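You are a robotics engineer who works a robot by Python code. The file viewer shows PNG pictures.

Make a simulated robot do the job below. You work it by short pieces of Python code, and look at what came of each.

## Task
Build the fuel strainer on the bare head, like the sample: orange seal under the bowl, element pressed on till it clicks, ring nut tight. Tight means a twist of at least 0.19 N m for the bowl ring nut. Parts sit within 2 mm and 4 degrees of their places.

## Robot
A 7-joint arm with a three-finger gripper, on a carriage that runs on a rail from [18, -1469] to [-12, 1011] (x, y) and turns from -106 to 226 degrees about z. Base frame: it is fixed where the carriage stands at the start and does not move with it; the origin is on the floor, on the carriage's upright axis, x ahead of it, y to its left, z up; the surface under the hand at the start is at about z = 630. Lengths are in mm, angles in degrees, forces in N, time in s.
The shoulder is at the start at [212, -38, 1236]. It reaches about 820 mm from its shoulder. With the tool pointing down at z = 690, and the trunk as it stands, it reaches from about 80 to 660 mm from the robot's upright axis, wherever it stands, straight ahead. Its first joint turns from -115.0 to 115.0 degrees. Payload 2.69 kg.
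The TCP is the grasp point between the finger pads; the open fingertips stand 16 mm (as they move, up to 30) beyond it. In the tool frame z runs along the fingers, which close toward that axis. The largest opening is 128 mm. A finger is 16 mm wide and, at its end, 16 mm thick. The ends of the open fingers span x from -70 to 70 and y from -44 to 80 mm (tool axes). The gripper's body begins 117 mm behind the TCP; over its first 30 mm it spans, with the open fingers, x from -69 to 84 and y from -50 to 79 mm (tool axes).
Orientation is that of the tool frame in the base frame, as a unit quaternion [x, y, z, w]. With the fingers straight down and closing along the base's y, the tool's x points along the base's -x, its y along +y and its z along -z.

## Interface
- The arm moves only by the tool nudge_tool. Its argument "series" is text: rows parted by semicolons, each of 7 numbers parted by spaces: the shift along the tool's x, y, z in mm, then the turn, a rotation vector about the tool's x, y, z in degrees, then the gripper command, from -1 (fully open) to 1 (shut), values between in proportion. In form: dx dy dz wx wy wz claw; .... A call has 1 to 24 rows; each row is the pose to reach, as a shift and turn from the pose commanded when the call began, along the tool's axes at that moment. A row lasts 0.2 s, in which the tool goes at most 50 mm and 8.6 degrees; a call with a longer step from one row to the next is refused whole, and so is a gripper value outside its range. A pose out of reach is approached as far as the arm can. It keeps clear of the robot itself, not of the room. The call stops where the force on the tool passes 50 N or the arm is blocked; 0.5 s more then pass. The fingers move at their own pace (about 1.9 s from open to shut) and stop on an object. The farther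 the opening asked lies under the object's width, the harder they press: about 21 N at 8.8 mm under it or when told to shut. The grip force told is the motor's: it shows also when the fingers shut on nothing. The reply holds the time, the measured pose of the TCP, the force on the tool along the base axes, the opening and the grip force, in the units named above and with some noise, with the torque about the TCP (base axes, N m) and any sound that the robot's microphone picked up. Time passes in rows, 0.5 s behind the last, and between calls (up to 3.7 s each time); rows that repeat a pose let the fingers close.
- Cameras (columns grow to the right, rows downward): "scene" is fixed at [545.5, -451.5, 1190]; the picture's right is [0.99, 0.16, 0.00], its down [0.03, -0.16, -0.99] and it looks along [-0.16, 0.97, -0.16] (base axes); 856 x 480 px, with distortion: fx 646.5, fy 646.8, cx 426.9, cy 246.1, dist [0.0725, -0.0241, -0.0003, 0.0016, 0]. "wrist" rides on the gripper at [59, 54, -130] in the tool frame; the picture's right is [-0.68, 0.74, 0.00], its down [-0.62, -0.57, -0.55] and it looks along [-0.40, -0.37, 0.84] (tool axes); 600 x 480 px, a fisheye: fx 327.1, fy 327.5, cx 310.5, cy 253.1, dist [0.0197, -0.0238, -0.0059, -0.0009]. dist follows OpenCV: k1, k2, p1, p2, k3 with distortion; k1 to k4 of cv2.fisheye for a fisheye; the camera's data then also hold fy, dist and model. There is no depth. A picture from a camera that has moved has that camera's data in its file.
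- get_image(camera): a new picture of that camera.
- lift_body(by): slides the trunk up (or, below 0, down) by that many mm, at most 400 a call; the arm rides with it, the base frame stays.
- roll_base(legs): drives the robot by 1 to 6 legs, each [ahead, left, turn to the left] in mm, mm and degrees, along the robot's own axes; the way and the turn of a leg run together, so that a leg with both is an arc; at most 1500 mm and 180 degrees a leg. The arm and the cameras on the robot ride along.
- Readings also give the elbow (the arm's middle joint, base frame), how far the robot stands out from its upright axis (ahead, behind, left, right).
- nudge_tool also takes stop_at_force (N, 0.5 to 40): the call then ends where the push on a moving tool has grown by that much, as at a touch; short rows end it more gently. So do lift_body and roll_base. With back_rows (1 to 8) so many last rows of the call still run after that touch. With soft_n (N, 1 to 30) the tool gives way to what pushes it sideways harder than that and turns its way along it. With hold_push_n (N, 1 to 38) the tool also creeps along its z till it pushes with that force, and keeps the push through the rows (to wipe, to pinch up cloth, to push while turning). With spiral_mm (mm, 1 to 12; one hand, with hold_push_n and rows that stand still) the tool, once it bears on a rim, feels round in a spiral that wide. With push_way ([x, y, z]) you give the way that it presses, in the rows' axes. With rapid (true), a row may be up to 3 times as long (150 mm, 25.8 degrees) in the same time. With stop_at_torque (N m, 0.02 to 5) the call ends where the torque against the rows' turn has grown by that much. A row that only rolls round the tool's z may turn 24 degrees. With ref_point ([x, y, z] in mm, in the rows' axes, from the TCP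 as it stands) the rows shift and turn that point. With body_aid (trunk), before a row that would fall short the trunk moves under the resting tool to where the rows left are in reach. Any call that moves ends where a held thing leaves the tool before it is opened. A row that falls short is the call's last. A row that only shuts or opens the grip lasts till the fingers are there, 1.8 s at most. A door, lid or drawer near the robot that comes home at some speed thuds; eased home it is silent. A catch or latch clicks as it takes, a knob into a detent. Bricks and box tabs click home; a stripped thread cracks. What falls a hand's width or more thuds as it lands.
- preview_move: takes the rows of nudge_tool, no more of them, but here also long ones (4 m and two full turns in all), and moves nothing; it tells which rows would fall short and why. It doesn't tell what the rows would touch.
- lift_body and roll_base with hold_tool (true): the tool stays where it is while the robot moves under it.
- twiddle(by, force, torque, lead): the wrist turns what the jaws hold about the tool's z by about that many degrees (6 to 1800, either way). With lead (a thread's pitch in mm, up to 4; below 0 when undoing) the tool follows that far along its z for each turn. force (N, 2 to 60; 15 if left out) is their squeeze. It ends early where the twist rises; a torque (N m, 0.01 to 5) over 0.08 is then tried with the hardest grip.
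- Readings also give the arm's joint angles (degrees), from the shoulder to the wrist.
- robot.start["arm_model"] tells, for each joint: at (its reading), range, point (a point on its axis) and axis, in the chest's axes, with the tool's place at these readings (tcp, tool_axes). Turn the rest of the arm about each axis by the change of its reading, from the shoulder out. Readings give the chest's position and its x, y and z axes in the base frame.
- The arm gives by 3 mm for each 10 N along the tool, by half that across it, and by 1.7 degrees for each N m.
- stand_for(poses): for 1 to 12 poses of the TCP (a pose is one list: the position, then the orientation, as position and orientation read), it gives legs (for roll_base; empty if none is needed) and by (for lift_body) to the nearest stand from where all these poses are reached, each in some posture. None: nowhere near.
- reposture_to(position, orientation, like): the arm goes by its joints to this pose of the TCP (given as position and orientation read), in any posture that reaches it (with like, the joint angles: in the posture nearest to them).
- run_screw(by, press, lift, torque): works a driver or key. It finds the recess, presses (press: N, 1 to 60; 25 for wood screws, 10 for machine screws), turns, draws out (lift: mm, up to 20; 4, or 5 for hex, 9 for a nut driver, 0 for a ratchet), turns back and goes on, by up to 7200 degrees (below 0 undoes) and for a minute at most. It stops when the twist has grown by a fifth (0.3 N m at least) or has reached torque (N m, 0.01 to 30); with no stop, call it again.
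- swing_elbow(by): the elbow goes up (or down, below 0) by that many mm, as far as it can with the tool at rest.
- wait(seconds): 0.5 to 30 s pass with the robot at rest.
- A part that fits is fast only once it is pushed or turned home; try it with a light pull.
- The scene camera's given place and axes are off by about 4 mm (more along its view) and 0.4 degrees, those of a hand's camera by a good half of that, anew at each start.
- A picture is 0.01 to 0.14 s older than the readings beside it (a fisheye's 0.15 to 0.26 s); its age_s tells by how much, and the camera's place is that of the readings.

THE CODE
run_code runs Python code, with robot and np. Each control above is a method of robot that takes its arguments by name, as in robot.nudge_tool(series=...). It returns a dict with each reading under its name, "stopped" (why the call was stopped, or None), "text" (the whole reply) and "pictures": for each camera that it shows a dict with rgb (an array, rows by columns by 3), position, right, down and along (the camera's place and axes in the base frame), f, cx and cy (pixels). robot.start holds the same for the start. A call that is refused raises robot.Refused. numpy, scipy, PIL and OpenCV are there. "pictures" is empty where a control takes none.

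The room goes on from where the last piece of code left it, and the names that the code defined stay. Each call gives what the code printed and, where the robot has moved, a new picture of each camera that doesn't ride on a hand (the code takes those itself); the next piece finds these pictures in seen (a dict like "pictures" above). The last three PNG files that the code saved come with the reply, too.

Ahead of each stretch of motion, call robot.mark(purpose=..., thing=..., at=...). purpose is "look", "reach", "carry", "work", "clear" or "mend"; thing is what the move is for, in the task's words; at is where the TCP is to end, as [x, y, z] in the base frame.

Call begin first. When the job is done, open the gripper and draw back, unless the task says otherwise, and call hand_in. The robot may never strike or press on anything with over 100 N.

Request:
begin()

```text
The code runs in /workdir/runs/start0.
time: 0.0
position: [583.9, 43.7, 1164.6]
orientation: [0.0, 1.0, 0.0, 0.0]
ft_force: [0.7, -0.9, -0.5]
ft_torque: [-0.02, 0.01, 0.04]
opening: 128.1
gripper_force: 0.0
joint angles: [14.1, -26.5, 24.9, 87.5, -22.7, 79.9, -10.3]
elbow: [361.1, -7.7, 1503.6]
trunk travel left (down, up): [-873.0, 117.0]
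robot x, y, heading: [0.7, 0.8, -0.1]
stands out: [665.0, 219.0, 1222.0, 1681.0]
chest position: [1.0, 0.4, 1255.6]
chest axes: [[1.0, 0.0, 0.0], [0.0, 1.0, 0.0], [0.0, 0.0, 1.0]]
at 0 s; pictures: scene
```

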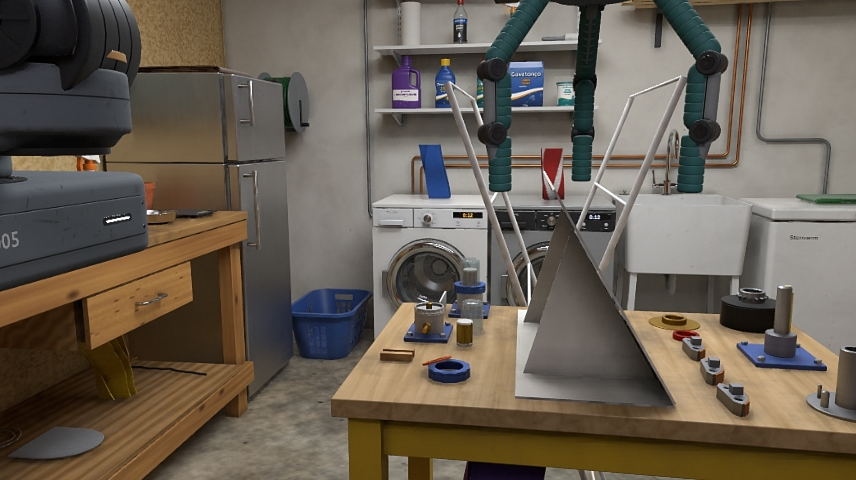

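```python
from PIL import Image
import cv2
print(robot.start.keys())
print(robot.start['arm_model'])
s=robot.get_image(camera='scene'); w=robot.get_image(camera='wrist')
S=s['pictures']['scene']; W=w['pictures']['wrist']
for P in (S,W): print({k:v for k,v in P.items() if k!='rgb'})
Image.fromarray(W['rgb']).resize((1200,960),Image.LANCZOS).save('w.png')
Image.fromarray(S['rgb']).crop((360,240,540,400)).resize((1260,1120),Image.LANCZOS).save('s.png')
print(w['text'])
```

```text
dict_keys(['stopped', 'text', 'time', 'position', 'orientation', 'ft_force', 'ft_torque', 'opening', 'gripper_force', 'joint angles', 'elbow', 'trunk travel left (down, up)', 'robot x, y, heading', 'stands out', 'chest position', 'chest axes', 'pictures', 'arm_model'])
{'at': [14.13, -26.54, 24.9, 87.53, -22.73, 79.9, -10.32], 'range': [[-112.0, 112.0], [-135.0, 135.0], [-18.0, 155.0], [2.0, 147.0], [-164.0, 164.0], [-164.0, 164.0], [-172.0, 172.0]], 'point': [[60.0, 0.0, -100.0], [212.3, -38.3, -20.0], [212.3, -38.3, 0.0], [361.5, -5.5, 245.7], [441.9, 12.2, 249.7], [585.0, 43.7, 189.3], [585.0, 43.7, 119.3]], 'axis': [[0.0, 0.0, -1.0], [0.0, 0.0, -1.0], [-0.215, 0.9766, 0.0], [-0.215, 0.9766, 0.0], [0.9027, 0.1987, -0.3815], [0.1552, 0.8519, -0.5001], [0.0001, 0.0, -1.0]], 'slides': [False, False, False, False, False, False, False], 'tcp': [585.0, 43.7, -90.7], 'tool_axes': [[-1.0, 0.0, -0.0001], [0.0, 1.0, 0.0], [0.0001, 0.0, -1.0]]}
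{'position': array([ 545.5, -451.5, 1190. ]), 'right': array([0.987 , 0.1605, 0.    ]), 'down': array([ 0.0262, -0.1612, -0.9866]), 'along': array([-0.1584,  0.9738, -0.1633]), 'f': 646.5, 'cx': 426.9, 'cy': 246.1, 'fy': 646.8, 'dist': array([ 0.0725, -0.0241, -0.0003,  0.0016,  0.    ]), 'model': 'radial', 'age_s': 0.067}
{'position': array([ 526.2,   98.3, 1296.5]), 'right': array([0.6778, 0.7353, 0.0015]), 'down': array([ 0.6143, -0.5674,  0.5483]), 'along': array([ 0.404 , -0.3707, -0.8363]), 'f': 327.1, 'cx': 310.5, 'cy': 253.1, 'fy': 327.5, 'dist': array([ 0.0197, -0.0238, -0.0059, -0.0009]), 'model': 'fisheye', 'age_s': 0.214}
taken
at 0 s; pictures: w.png, s.png
```

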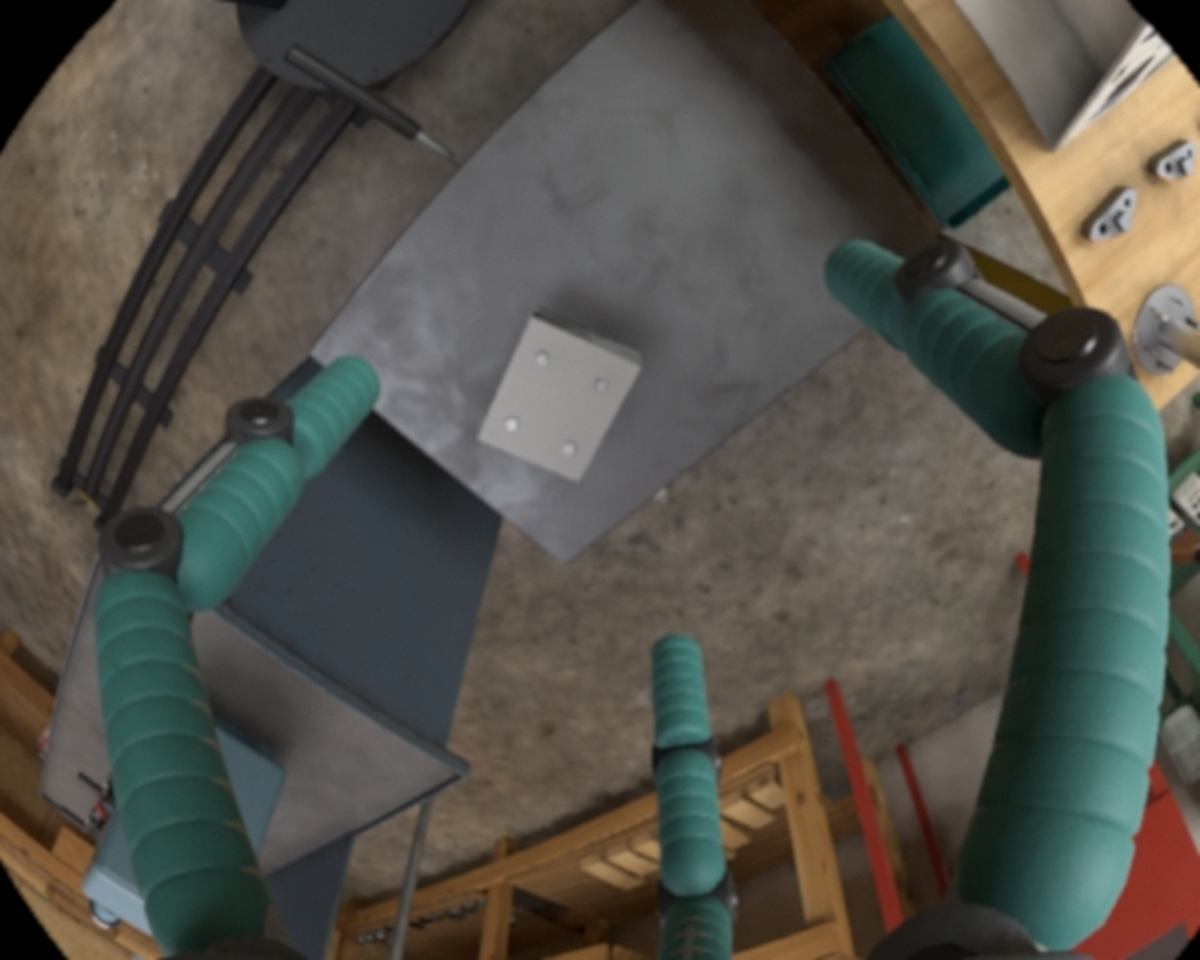

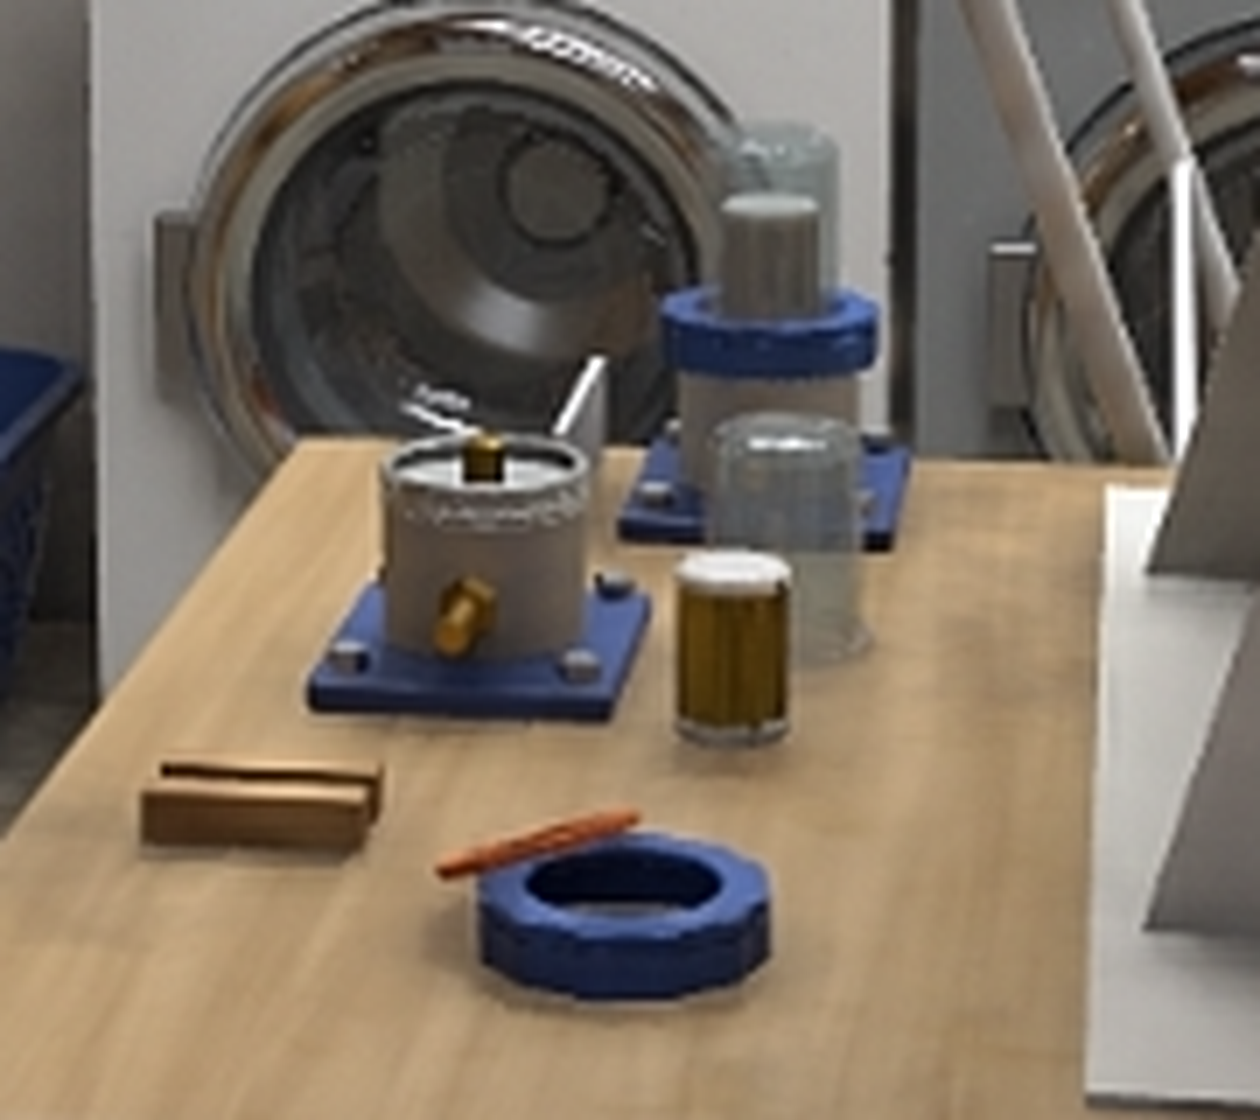

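```python
from scipy.spatial.transform import Rotation as Rot
def KD(P):
    return np.array([[P['f'],0,P['cx']],[0,P['fy'],P['cy']],[0,0,1.]]), np.array(P['dist'],float)
def RC(P):
    M=np.array([P['right'],P['down'],P['along']],float)
    u,_,vt=np.linalg.svd(M); return u@vt
def ray(P,uv):
    K,D=KD(P); p=np.array(uv,float).reshape(-1,1,2)
    if P['model']=='fisheye': n=cv2.fisheye.undistortPoints(p,K,D)
    else: n=cv2.undistortPoints(p,K,D)
    n=n.reshape(-1,2); d=np.c_[n,np.ones(len(n))]@RC(P)
    d/=np.linalg.norm(d,axis=1)[:,None]
    return d[0] if np.ndim(uv)==1 else d
def proj(P,X):
    K,D=KD(P); Xc=(np.array(X,float).reshape(-1,3)-P['position'])@RC(P).T
    if P['model']=='fisheye': p,_=cv2.fisheye.projectPoints(Xc.reshape(-1,1,3),np.zeros(3),np.zeros(3),K,D)
    else: p,_=cv2.projectPoints(Xc,np.zeros(3),np.zeros(3),K,D)
    p=p.reshape(-1,2); return p[0] if np.ndim(X)==1 else p
def onz(P,uv,z):
    d=ray(P,uv); o=np.array(P['position'])
    t=(z-o[2])/d[...,2]; return o+d*np.asarray(t)[...,None]
def tri(obs):
    A=np.zeros((3,3));b=np.zeros(3)
    for P,uv in obs:
        d=ray(P,uv);M=np.eye(3)-np.outer(d,d);A+=M;b+=M@P['position']
    X=np.linalg.solve(A,b)
    return X,[np.round(proj(P,X)-uv,1) for P,uv in obs]
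np.set_printoptions(precision=2,suppress=True)
print(tri([(S,(675,405)),(W,(527.5,74))]))
print(tri([(S,(737,387)),(W,(559,107))]))
print(tri([(S,(714,359)),(W,(590,80))]))
def crop(P,box,sc,name):
    im=Image.fromarray(P['rgb']).crop(box); im=im.resize((im.width*sc,im.height*sc),Image.BICUBIC); im.save(name)
Image.fromarray(S['rgb']).resize((1712,960),Image.LANCZOS).save('s.png')
```

```text
(array([720.48, 343.37, 868.23]), [array([-1.3,  0.4]), array([0.6, 0.9])])
(array([789.85, 361.38, 887.56]), [array([-4.7,  1.8]), array([2. , 3.3])])
(array([786.12, 450.03, 892.06]), [array([-4.4,  1.6]), array([2. , 3.2])])
at 0 s; pictures: s.png
```

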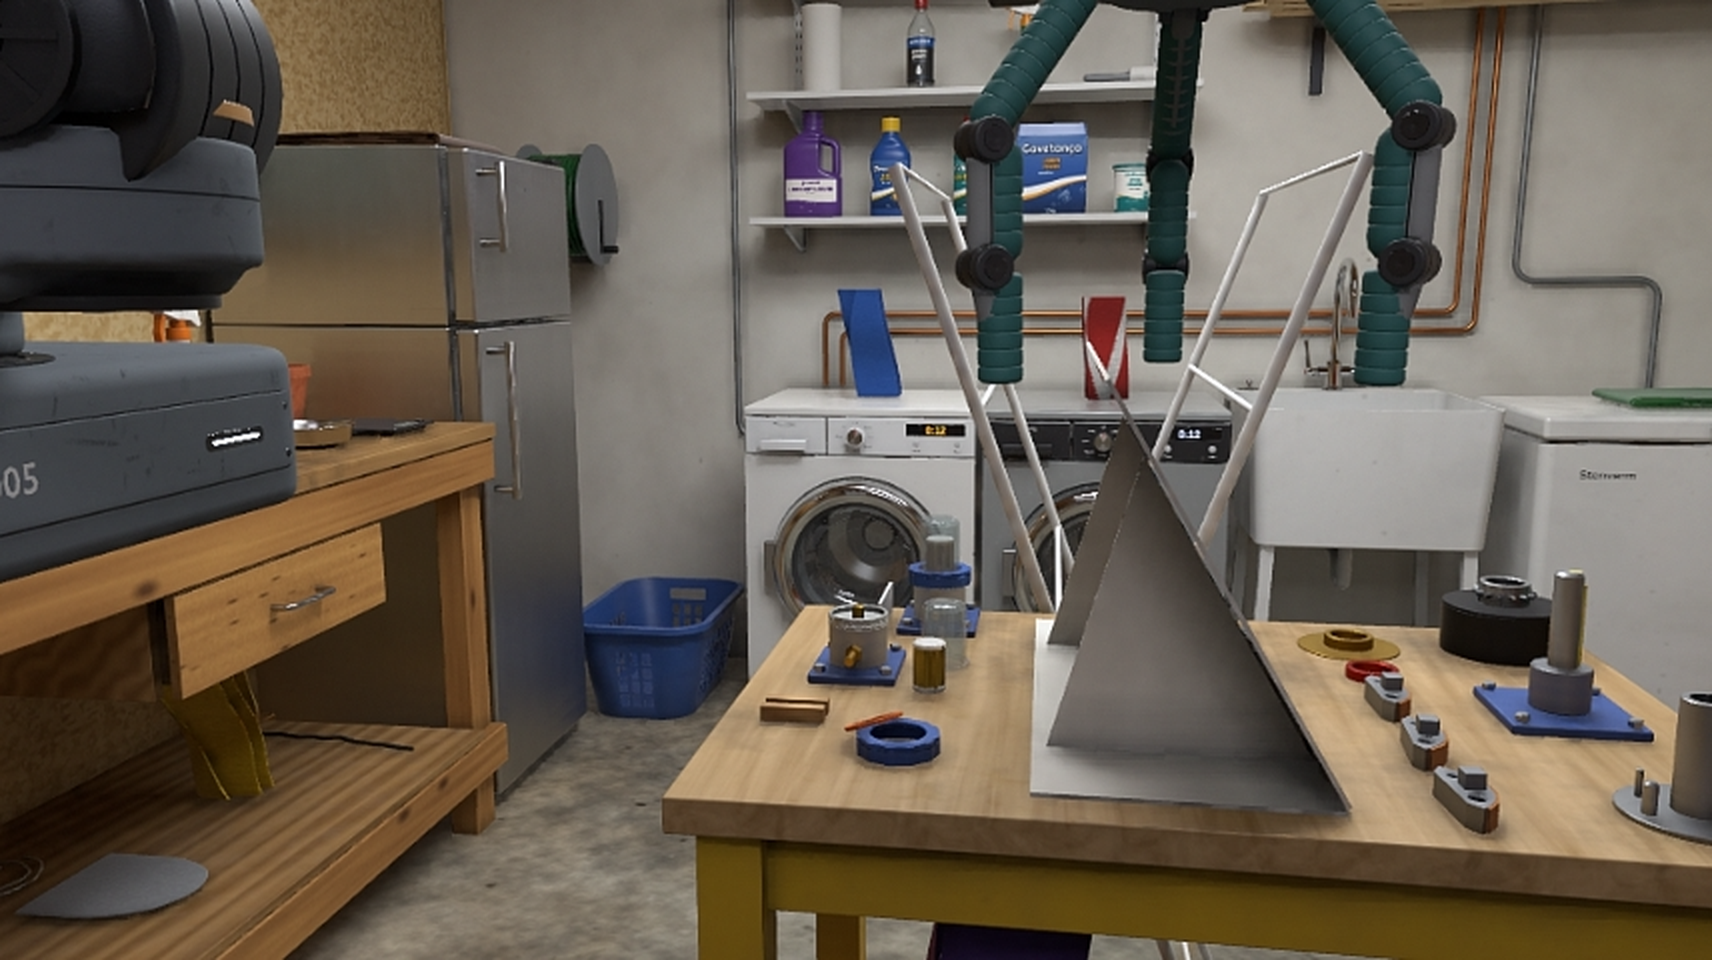

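```python
zt=866
for n,uv,z in [('nut',(449.3,375),zt),('seal',(437,361),zt+18),('elem',(464.6,344),zt),('bowl',(472,331),zt),('headplateFL',(404,341.5),zt),('headplateFR',(447,342.5),zt),('headplateBR',(453,327),zt),('sampleFL',(448.5,317),zt),('sampleFR',(487.5,318.5),zt),('rack',(380,360),zt),('rack2',(412,361),zt),('standFL',(515,396),zt),('standFR',(675,405),zt),('standBL',(518,310),zt),('tableFL',(332,399),zt),('tableBL',(403,303),zt)]:
    print(n,onz(S,uv,z))
# stand top
for uv in [(556,195),(543,171)]:
    d=ray(S,uv)
    for y in (340,400,700,800,900,1000):
        print(uv,S['position']+d*(y-S['position'][1])/d[1])
ims=[robot.get_image(camera='scene')['pictures']['scene']['rgb'].astype(float) for i in range(12)]
S['rgb']=np.mean(ims,0).astype(np.uint8)
crop(S,(370,335,480,395),12,'s.png')
crop(S,(395,250,500,355),11,'s2.png')
```

```text
nut [438.09 402.57 866.  ]
seal [420.28 406.01 884.  ]
elem [444.87 543.04 866.  ]
bowl [450.   615.81 866.  ]
headplateFL [346.59 539.93 866.  ]
headplateFR [416.08 546.05 866.  ]
headplateBR [415.09 634.1  866.  ]
sampleFL [399.13 696.56 866.  ]
sampleFR [470.74 698.32 866.  ]
rack [328.7  447.22 866.  ]
rack2 [376.43 450.47 866.  ]
standFL [530.03 343.14 866.  ]
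standFR [723.48 350.31 866.  ]
standBL [524.23 767.77 866.  ]
tableFL [302.54 296.08 866.  ]
tableBL [296.   784.19 866.  ]
(556, 195) [ 573.34  340.   1123.41]
(556, 195) [ 575.45  400.   1118.36]
(556, 195) [ 586.    700.   1093.12]
(556, 195) [ 589.52  800.   1084.7 ]
(556, 195) [ 593.03  900.   1076.29]
(556, 195) [ 596.55 1000.   1067.88]
(543, 171) [ 557.2   340.   1151.86]
(543, 171) [ 558.09  400.   1148.96]
(543, 171) [ 562.52  700.   1134.51]
(543, 171) [ 564.    800.   1129.69]
(543, 171) [ 565.48  900.   1124.87]
(543, 171) [ 566.95 1000.   1120.05]
at 0 s; pictures: s.png, s2.png
```

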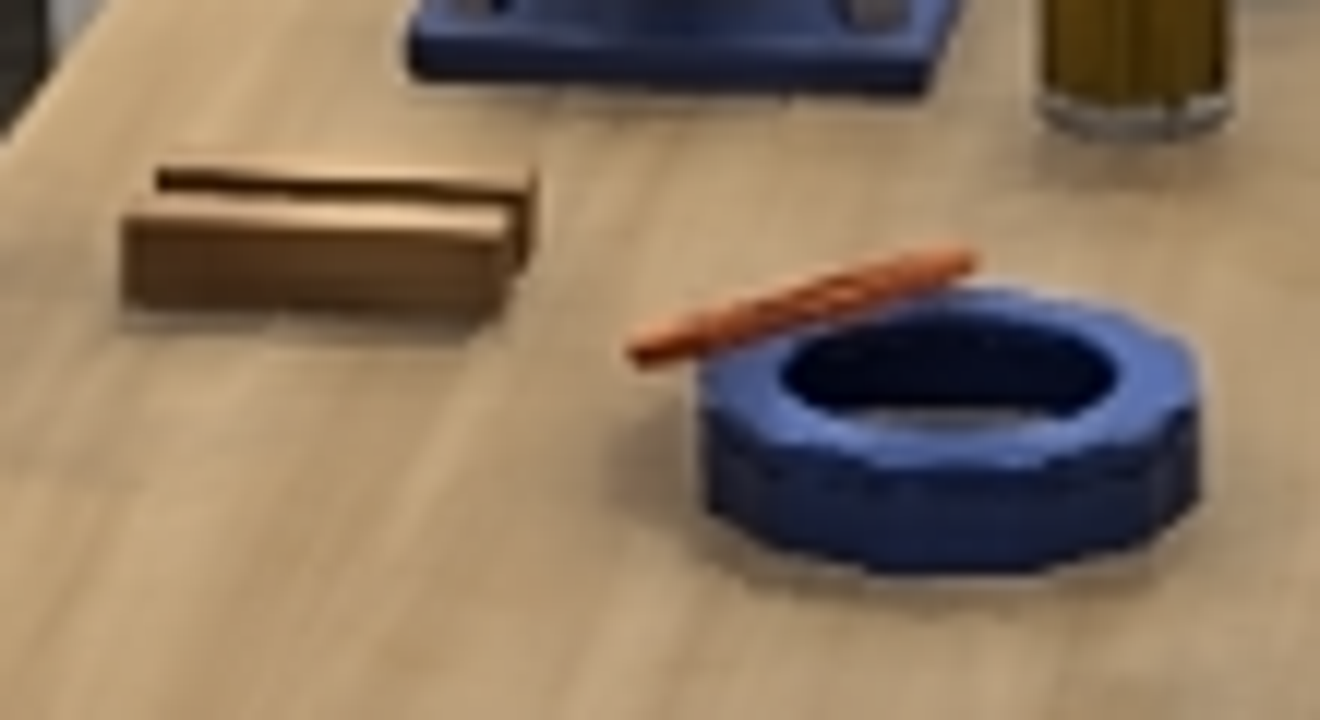

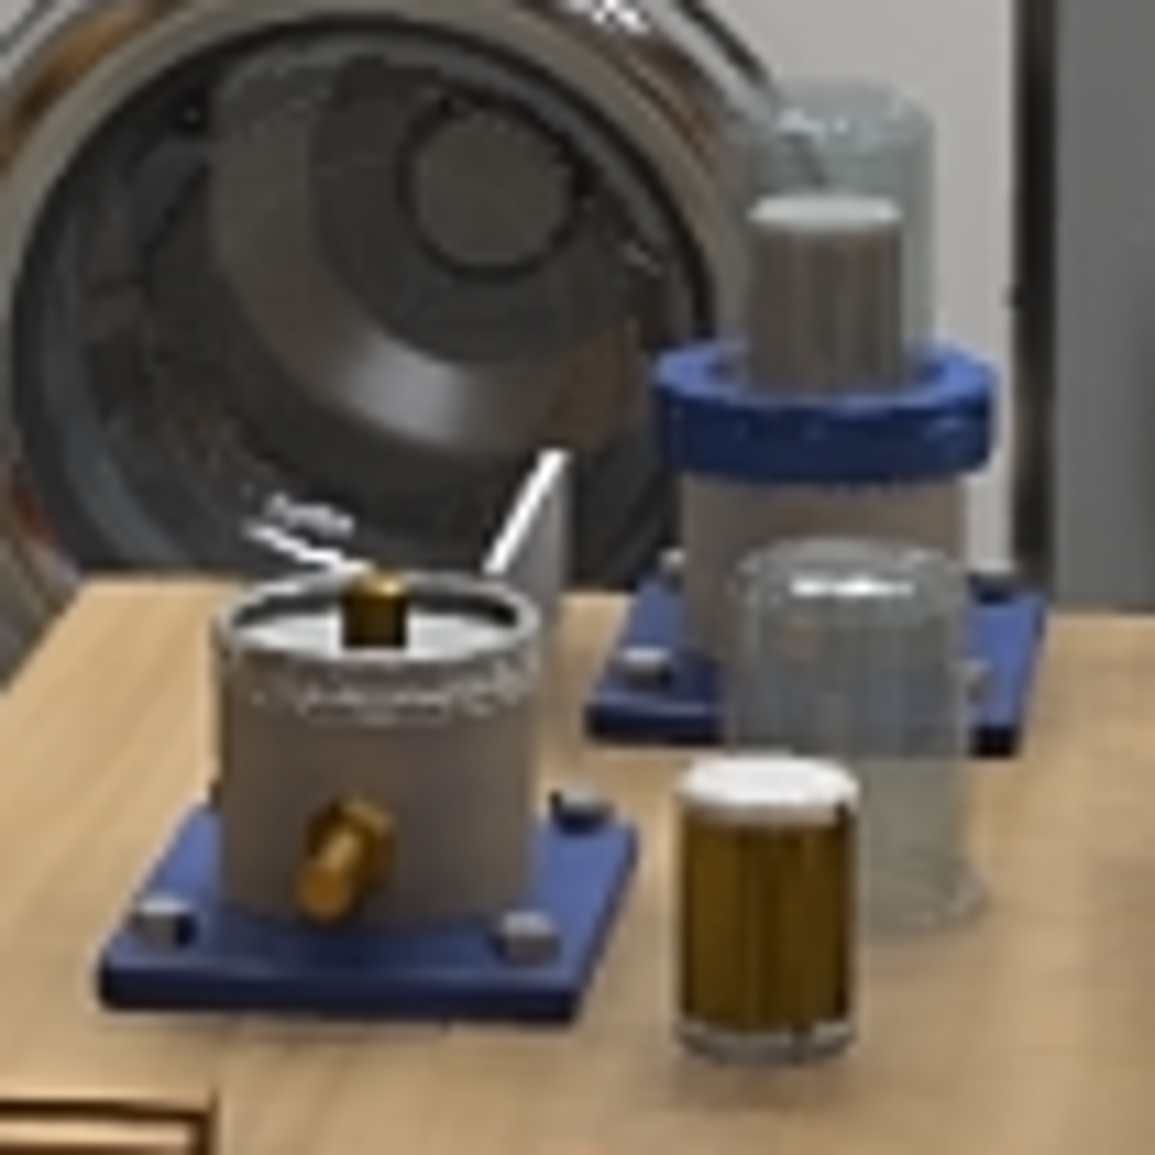

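```python
from scipy.spatial.transform import Slerp
print(w.keys())
R0=Rot.from_quat([0,1,0,0])
def yawR(a): return Rot.from_euler('z',a,degrees=True)*R0
def tiltR(n,a):
    n=np.array(n,float);n/=np.linalg.norm(n);ax=np.cross([0,0,1],n);s=np.linalg.norm(ax)
    return Rot.from_rotvec(ax/max(s,1e-9)*np.arctan2(s,n[2]))*yawR(a)
def claw(o): return float(np.clip(1-o/64.,-1,1))
class St: pass
st=St(); st.p=np.array(robot.start['position'],float); st.R=Rot.from_quat(robot.start['orientation']); st.o=128.
def series(poses):
    out=[]
    for p,R,o in poses:
        d=st.R.inv().apply(np.array(p)-st.p); wv=(st.R.inv()*R).as_rotvec(degrees=True)
        out.append(' '.join('%.3f'%v for v in [*d,*wv])+' %.4f'%claw(o))
    return '; '.join(out)
n0=np.array([-0.33,0.275,0.9])
for nm,p,R in [('view',(375,450,1050),yawR(-10)),('seal',(410,428,900),tiltR(n0,-10)),('head',(382,590,950),yawR(-10)),('headhi',(382,590,1050),yawR(-10)),('nut',(438,402,895),yawR(-10)),('bowl',(450,616,920),yawR(-10))]:
    r=robot.preview_move(series=series([(np.array(p)-[0,280,0],R,128)])); print(nm,r['text'])
for i in range(4):
    P=robot.get_image(camera='wrist')['pictures']['wrist']; print(P['position'],P['along']*100)
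```

```text
dict_keys(['stopped', 'text', 'taken', 'pictures'])
view every row is in reach
seal every row is in reach
head every row is in reach
headhi every row is in reach
nut every row is in reach
bowl every row is in reach
[ 526.2   98.3 1296.5] [ 40.4  -37.07 -83.63]
[ 526.2   98.3 1296.5] [ 40.4  -37.07 -83.63]
[ 526.2   98.3 1296.5] [ 40.4  -37.07 -83.63]
[ 526.2   98.3 1296.5] [ 40.4  -37.07 -83.63]
at 0 s; pictures: scene
```

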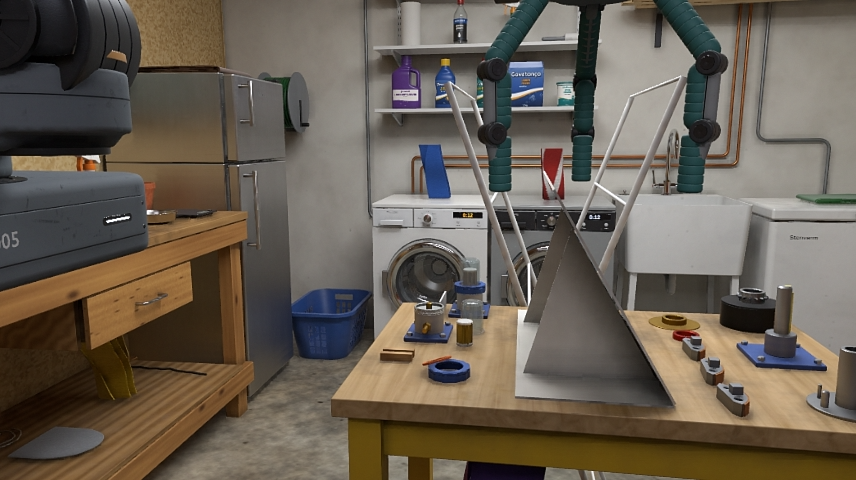

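```python
def snap(cam='wrist',n=6):
    Ps=[robot.get_image(camera=cam)['pictures'][cam] for i in range(n)]
    P=dict(Ps[-1]); P['rgb']=np.mean([q['rgb'].astype(float) for q in Ps],0).round().astype(np.uint8)
    P['cmd']=(st.p.copy(),st.R); P['meas']=(getattr(st,'mp',st.p).copy(),getattr(st,'mR',st.R)); P['open']=getattr(st,'mo',128)
    return P
W0=snap(); S0=snap('scene')
def upd(r,show=True):
    st.mp=np.array(r['position'],float); st.mR=Rot.from_quat(r['orientation']); st.mo=r['opening']; st.r=r
    if show: print(r['text'])
def path(wps,step=35,astep=7,ease=True):
    # wps: list of (p,R,o); returns rows spaced along a smooth path
    pts=[(st.p,st.R,st.o)]+[(np.array(p,float),R,o) for p,R,o in wps]
    L=[max(np.linalg.norm(b[0]-a[0])/step,np.degrees((a[1].inv()*b[1]).magnitude())/astep,1e-3) for a,b in zip(pts,pts[1:])]
    cum=np.r_[0,np.cumsum(L)]; N=int(np.ceil(cum[-1]*(1.25 if ease else 1)-1e-6)); N=max(N,1)
    rows=[]
    for k in range(1,N+1):
        u=k/N
        if ease: u=0.5*u+0.5*(3*u*u-2*u**3)
        s=u*cum[-1]; i=min(np.searchsorted(cum,s-1e-9)-1,len(L)-1); i=max(i,0); t=np.clip((s-cum[i])/L[i],0,1)
        a,b=pts[i],pts[i+1]
        rows.append((a[0]+(b[0]-a[0])*t,a[1]*Rot.from_rotvec((a[1].inv()*b[1]).as_rotvec()*t),b[2]))
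    return rows
def run(rows,show=True,**kw):
    r=robot.nudge_tool(series=series(rows),**kw); upd(r,show)
    st.o=rows[-1][2]
    if r['stopped'] or 'hold_push_n' in kw or 'soft_n' in kw: st.p=st.mp.copy(); st.R=st.mR
    else: st.p=np.array(rows[-1][0],float); st.R=rows[-1][1]
    print('cmd',st.p,'meas-cmd',st.mp-st.p,'rot err',(st.mR*st.R.inv()).as_rotvec(degrees=True))
    return r
robot.mark(purpose='reach',thing='orange seal',at=[375,450,1040])
r=run(path([((378,170,1040),yawR(-10),128)],step=42))
r=robot.roll_base(legs=[[0,280,0]]); upd(r)
st.p=st.mp.copy(); st.R=st.mR
W1=snap(); S1=snap('scene')
crop(W1,(0,0,600,480),2,'w.png')
```

```text
time: 2.3
position: [380.2, 167.7, 1039.9]
orientation: [0.087, 0.996, -0.001, -0.001]
ft_force: [0.0, 0.3, 0.0]
ft_torque: [0.06, 0.01, 0.02]
opening: 128.1
gripper_force: 0.1
joint angles: [3.7, -51.5, 17.0, 139.5, -6.9, 27.3, 50.7]
elbow: [296.7, 76.5, 1522.1]
joints allow a turn about the tool's z of: [130.0, -220.0]
trunk travel left (down, up): [-873.0, 117.0]
robot x, y, heading: [0.7, 0.8, -0.1]
stands out: [452.0, 218.0, 1222.0, 1680.0]
chest position: [-0.3, -0.6, 1255.0]
chest axes: [[1.0, -0.0001, 0.0001], [0.0001, 1.0, 0.0005], [-0.0001, -0.0005, 1.0]]
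cmd [ 378.  170. 1040.] meas-cmd [ 2.2 -2.3 -0.1] rot err [-0.1   0.12  0.02]
time: 4.1
position: [375.6, 452.6, 1040.2]
orientation: [0.085, 0.996, -0.003, -0.001]
ft_force: [0.6, 0.3, 1.2]
ft_torque: [-0.07, 0.04, 0.01]
opening: 128.1
gripper_force: 0.0
joint angles: [3.5, -51.4, 17.0, 139.3, -7.2, 27.6, 50.9]
elbow: [294.0, 358.2, 1520.3]
trunk travel left (down, up): [-872.0, 118.0]
robot x, y, heading: [-2.4, 274.8, 0.1]
stands out: [452.0, 219.0, 943.0, 1959.0]
chest position: [-3.7, 280.6, 1255.2]
chest axes: [[1.0, 0.0031, 0.0], [-0.0031, 1.0, -0.0024], [0.0, 0.0024, 1.0]]
at 4 s; pictures: scene, w.png
```

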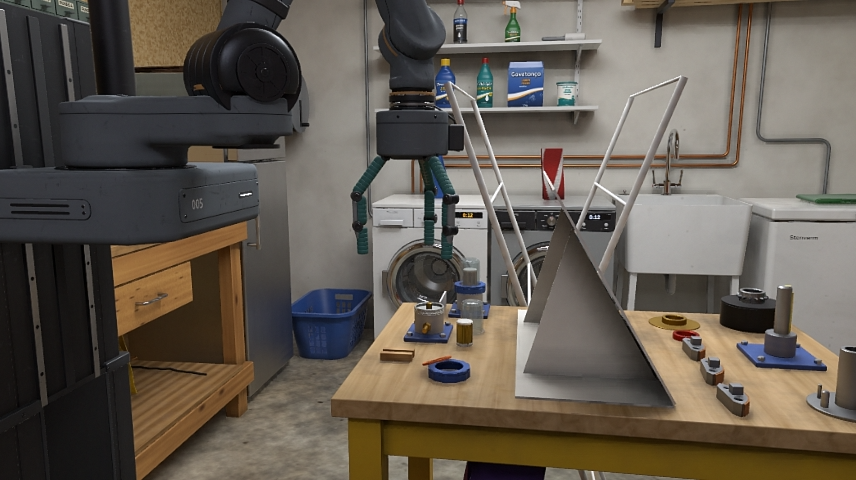

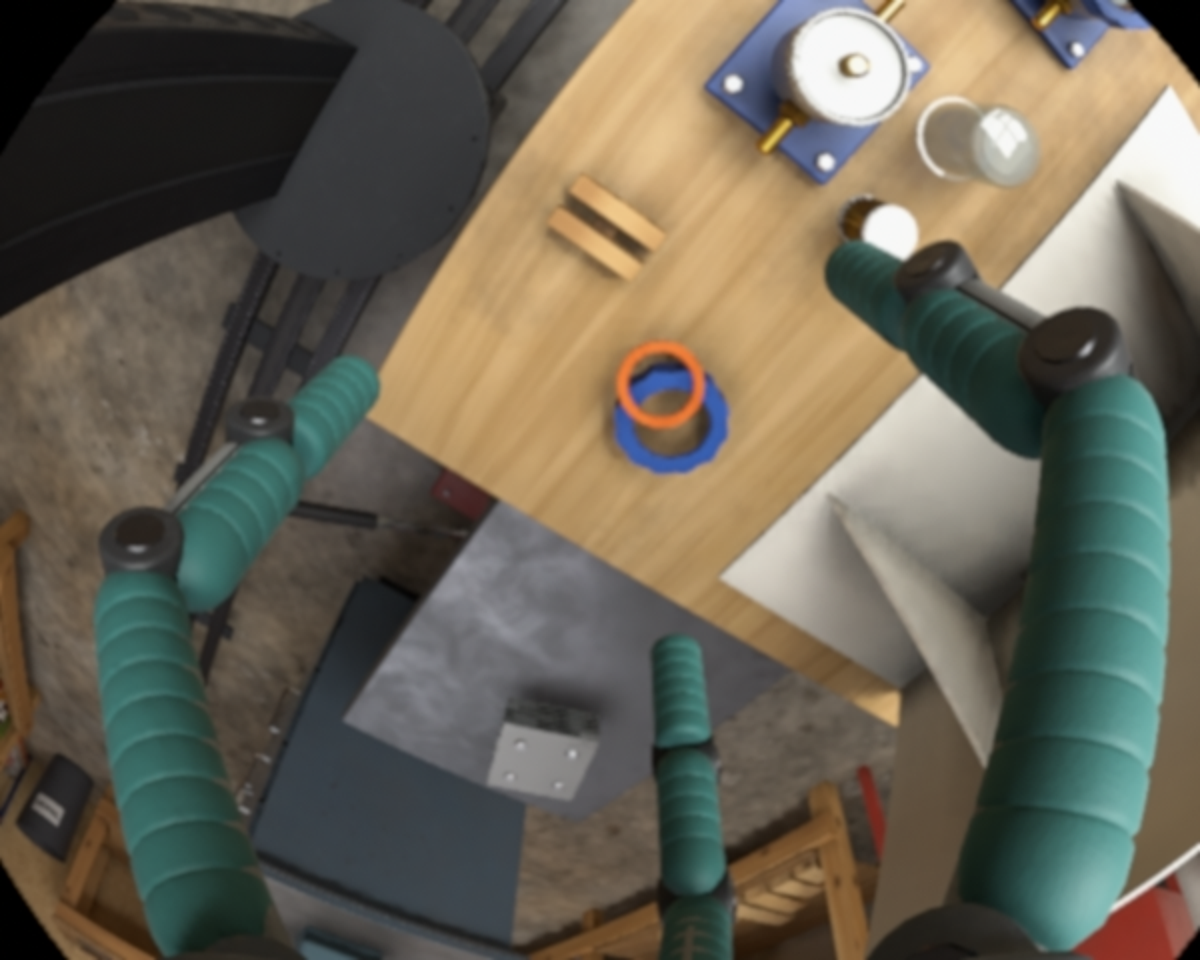

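```python
print(W1['position'], st.mp+st.mR.apply([59,54,-130]))
crop(W1,(295,160,375,245),12,'a.png')
crop(W1,(340,0,540,140),6,'b.png')
for n,a,b in [('standFL',(515,395),(360.5,289)),('plateFL',(404,338.3),(354,43.5)),('plateFR',(447.5,339.5),(411,91.5)),('spigot',(429,302.8),(428,32.5)),('elemtop',(464.8,321.5),(445.3,115.5)),('tableFL',(332,399),(181,209)),('boltFL',(409.8,333),(366.5,42)),('boltFR',(442.7,334),(413,81))]:
    print(n,tri([(S1,a),(W1,b)]))
```

```text
[ 326.5  516.5 1169.8] [ 326.93  516.57 1169.95]
standFL (array([529.77, 351.83, 863.76]), [array([-0.1,  0. ]), array([0.1, 0. ])])
plateFL (array([344.45, 552.52, 867.38]), [array([ 0.2, -0. ]), array([-0.4, -0.2])])
plateFR (array([414.08, 553.8 , 867.9 ]), [array([-1.1,  0.3]), array([1.8, 1. ])])
spigot (array([377.96, 592.65, 918.01]), [array([-0.8,  0.2]), array([1.5, 0.9])])
elemtop (array([441.99, 556.28, 898.54]), [array([-1. ,  0.4]), array([1.7, 1. ])])
tableFL (array([300.2 , 311.04, 859.22]), [array([1.9, 0.3]), array([-2.1, -0.5])])
boltFL (array([351.96, 560.02, 874.37]), [array([-0.3,  0. ]), array([0.4, 0.2])])
boltFR (array([406.04, 561.28, 874.76]), [array([-0.6,  0.2]), array([0.9, 0.5])])
at 4 s; pictures: a.png, b.png
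```

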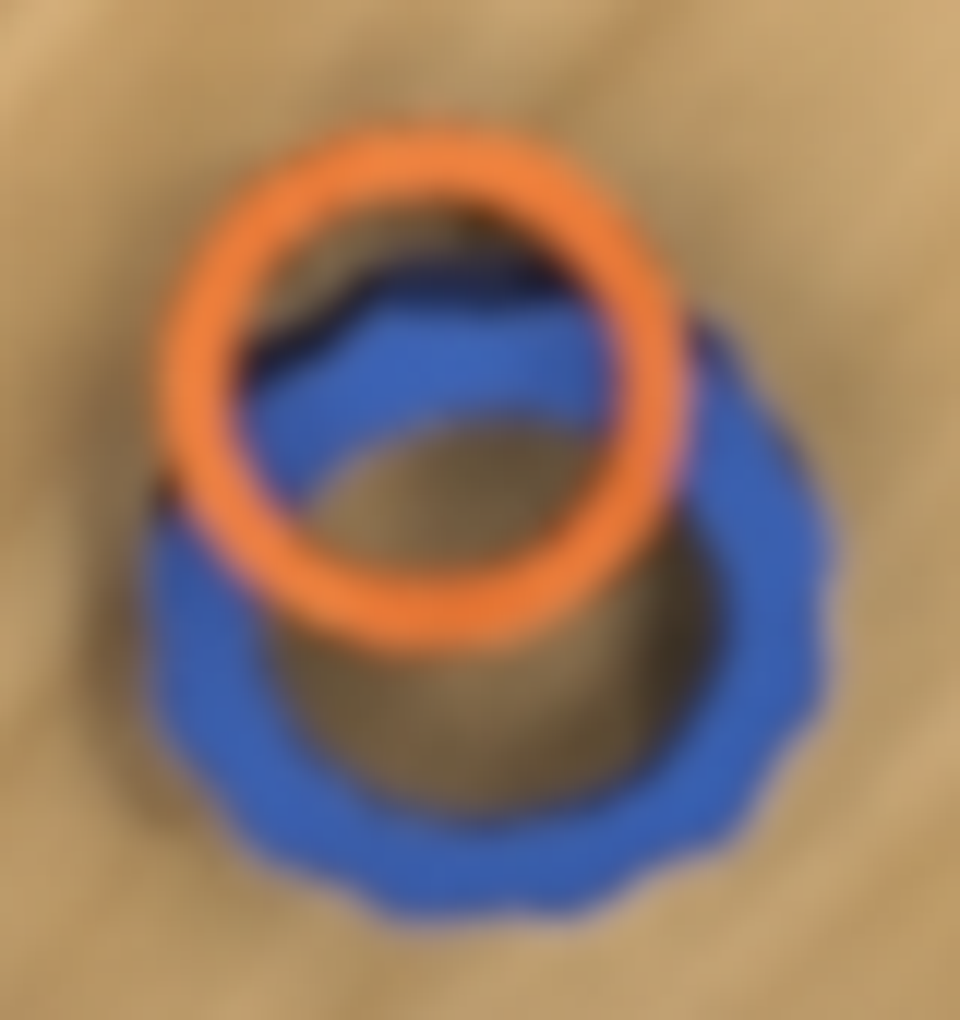

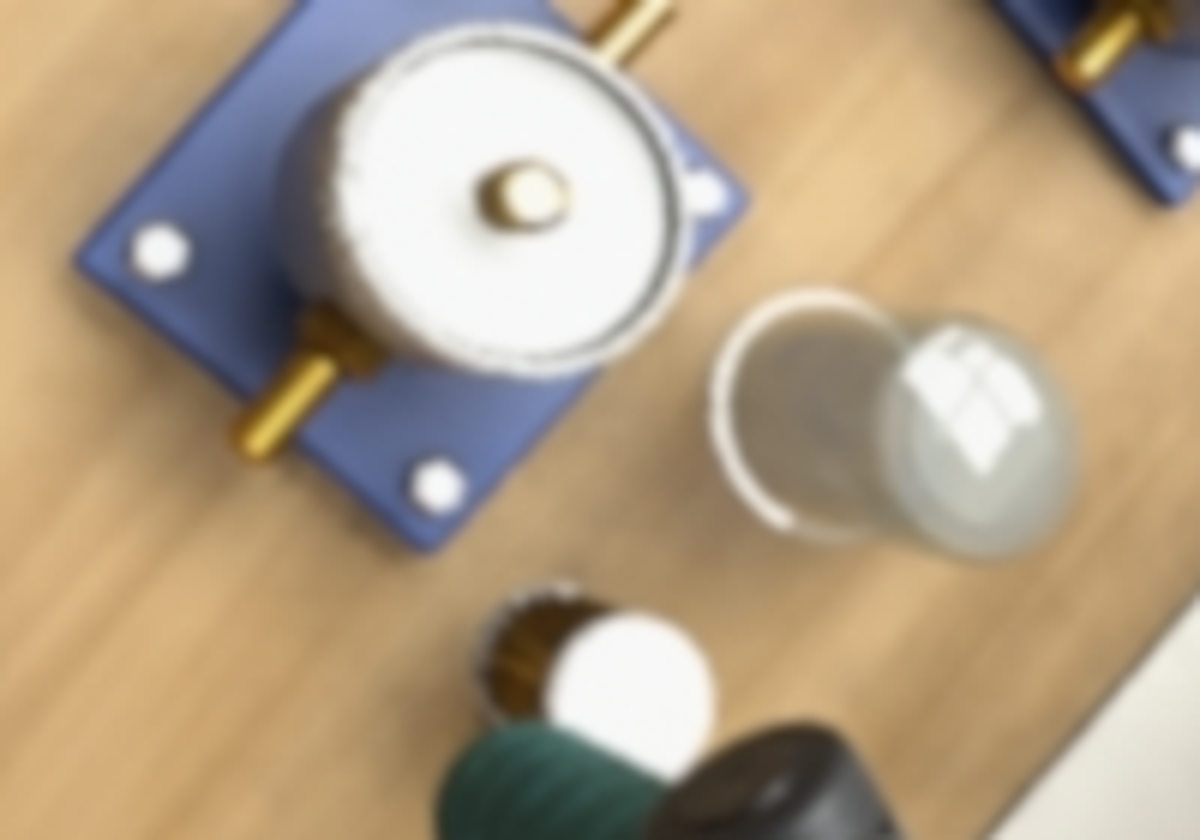

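```python
from scipy.ndimage import map_coordinates
from scipy.optimize import least_squares
def basis(n):
    n=np.array(n,float)/np.linalg.norm(n); a=np.array([1.,0,0])-n*n[0]; a/=np.linalg.norm(a); return a,np.cross(n,a),n
def circ(c,r,n=(0,0,1),N=72):
    a,b,n=basis(n); t=np.linspace(0,2*np.pi,N,endpoint=False)
    return np.array(c)+r*(np.outer(np.cos(t),a)+np.outer(np.sin(t),b))
def overlay(P,box,sc,name,curves=(),pts=(),gain=1):
    im=Image.fromarray(np.clip(P['rgb'].astype(float)*gain,0,255).astype(np.uint8)).crop(box); im=np.array(im.resize((im.width*sc,im.height*sc),Image.BICUBIC))
    cols=[(255,0,0),(0,255,0),(255,255,0),(255,0,255),(0,255,255),(0,0,0)]
    for i,C in enumerate(curves):
        uv=(proj(P,C)+0.5-np.array(box[:2]))*sc-0.5
        for q in uv: cv2.circle(im,(int(round(q[0])),int(round(q[1]))),1,cols[i%6],-1)
    for q in pts:
        q=(np.array(q)+0.5-np.array(box[:2]))*sc-0.5; cv2.circle(im,(int(round(q[0])),int(round(q[1]))),2,(255,255,255),-1)
    Image.fromarray(im).save(name)
def px(box,sc,x,y): return np.array([(x+0.5)/sc-0.5+box[0],(y+0.5)/sc-0.5+box[1]])
def samp(F,uv): return map_coordinates(F,[uv[...,1],uv[...,0]],order=3,mode='nearest')
def edges(P,F,c,r,n=(0,0,1),dr=3,sign=-1,N=72,angs=None):
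    a,b,n=basis(n); out=[];strength=[]
    rs=np.linspace(r-dr,r+dr,61)
    for t in (np.radians(angs) if angs is not None else np.linspace(0,2*np.pi,N,endpoint=False)):
        uv=proj(P,np.array(c)+np.outer(rs,np.cos(t)*a+np.sin(t)*b))
        x0,y0=np.maximum(np.floor(uv.min(0)).astype(int)-6,0); x1,y1=np.ceil(uv.max(0)).astype(int)+7
        v=samp(F[y0:y1,x0:x1],uv-[x0,y0]); g=np.gradient(v)*sign; k=np.argmax(g)
        if 0<k<60: out.append(uv[k]); strength.append(g[k]/(rs[1]-rs[0]))
    return np.array(out),np.array(strength)
def radres(P,uv,c,r,n=(0,0,1)):
    n=np.array(n,float)/np.linalg.norm(n); d=ray(P,uv); t=((np.array(c)-P['position'])@n)/(d@n)
    return np.linalg.norm(P['position']+d*t[:,None]-c,axis=1)-r
def orange(P):
    f=P['rgb'].astype(float); return f[...,0]-f[...,1]
bx=(370,335,480,395)
eL=px(bx,12,628,356); eR=px(bx,12,977,255)
c,_=tri([(S1,(eL+eR)/2),(W1,px((295,160),12,425,388))]); print(c,_)
nn=np.cross(ray(S1,eR),ray(S1,eL)); nn/=np.linalg.norm(nn); print(nn, np.degrees(np.arccos(nn[2])),np.degrees(np.arctan2(nn[1],nn[0])))
print('OD scene',np.linalg.norm(ray(S1,eR)-ray(S1,eL))*np.linalg.norm(c-S1['position']))
F=orange(W1)
for r0,sg in ((21,-1),(16.5,1)):
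    e,sx=edges(W1,F,c,r0,nn,sign=sg)
    f=least_squares(lambda x:radres(W1,e,[x[0],x[1],c[2]],x[2],nn),[c[0],c[1],r0]); print(f.x,f.fun.std())
cs=c
cn,_=tri([(S1,px(bx,12,950,372)),(W1,px((295,160),12,493,622))]); print('nut top',cn,_)
overlay(S1,(415,345,475,390),20,'a.png',[circ(c,21,nn),circ(cn,17.5),circ(cn,28.5),circ(cn-[0,0,14],28.5)])
overlay(W1,(295,160,375,245),12,'b.png',[circ(c,21,nn),circ(cn,17.5),circ(cn,28.5),circ(cn-[0,0,14],28.5)])
crop(S1,(415,345,475,390),20,'c.png')
```

```text
[415.75 430.26 876.74] [array([-0.1,  0. ]), array([0.1, 0.1])]
[-0.32  0.27  0.91] 25.023291239682166 139.52547795769675
OD scene 43.43801189222059
[415.58 430.23  21.36] 0.24104115899914305
[415.56 430.23  15.35] 0.25246311728745746
nut top [434.87 416.69 874.3 ] [array([-0.4,  0.1]), array([0.5, 0.3])]
at 4 s; pictures: a.png, b.png, c.png
```

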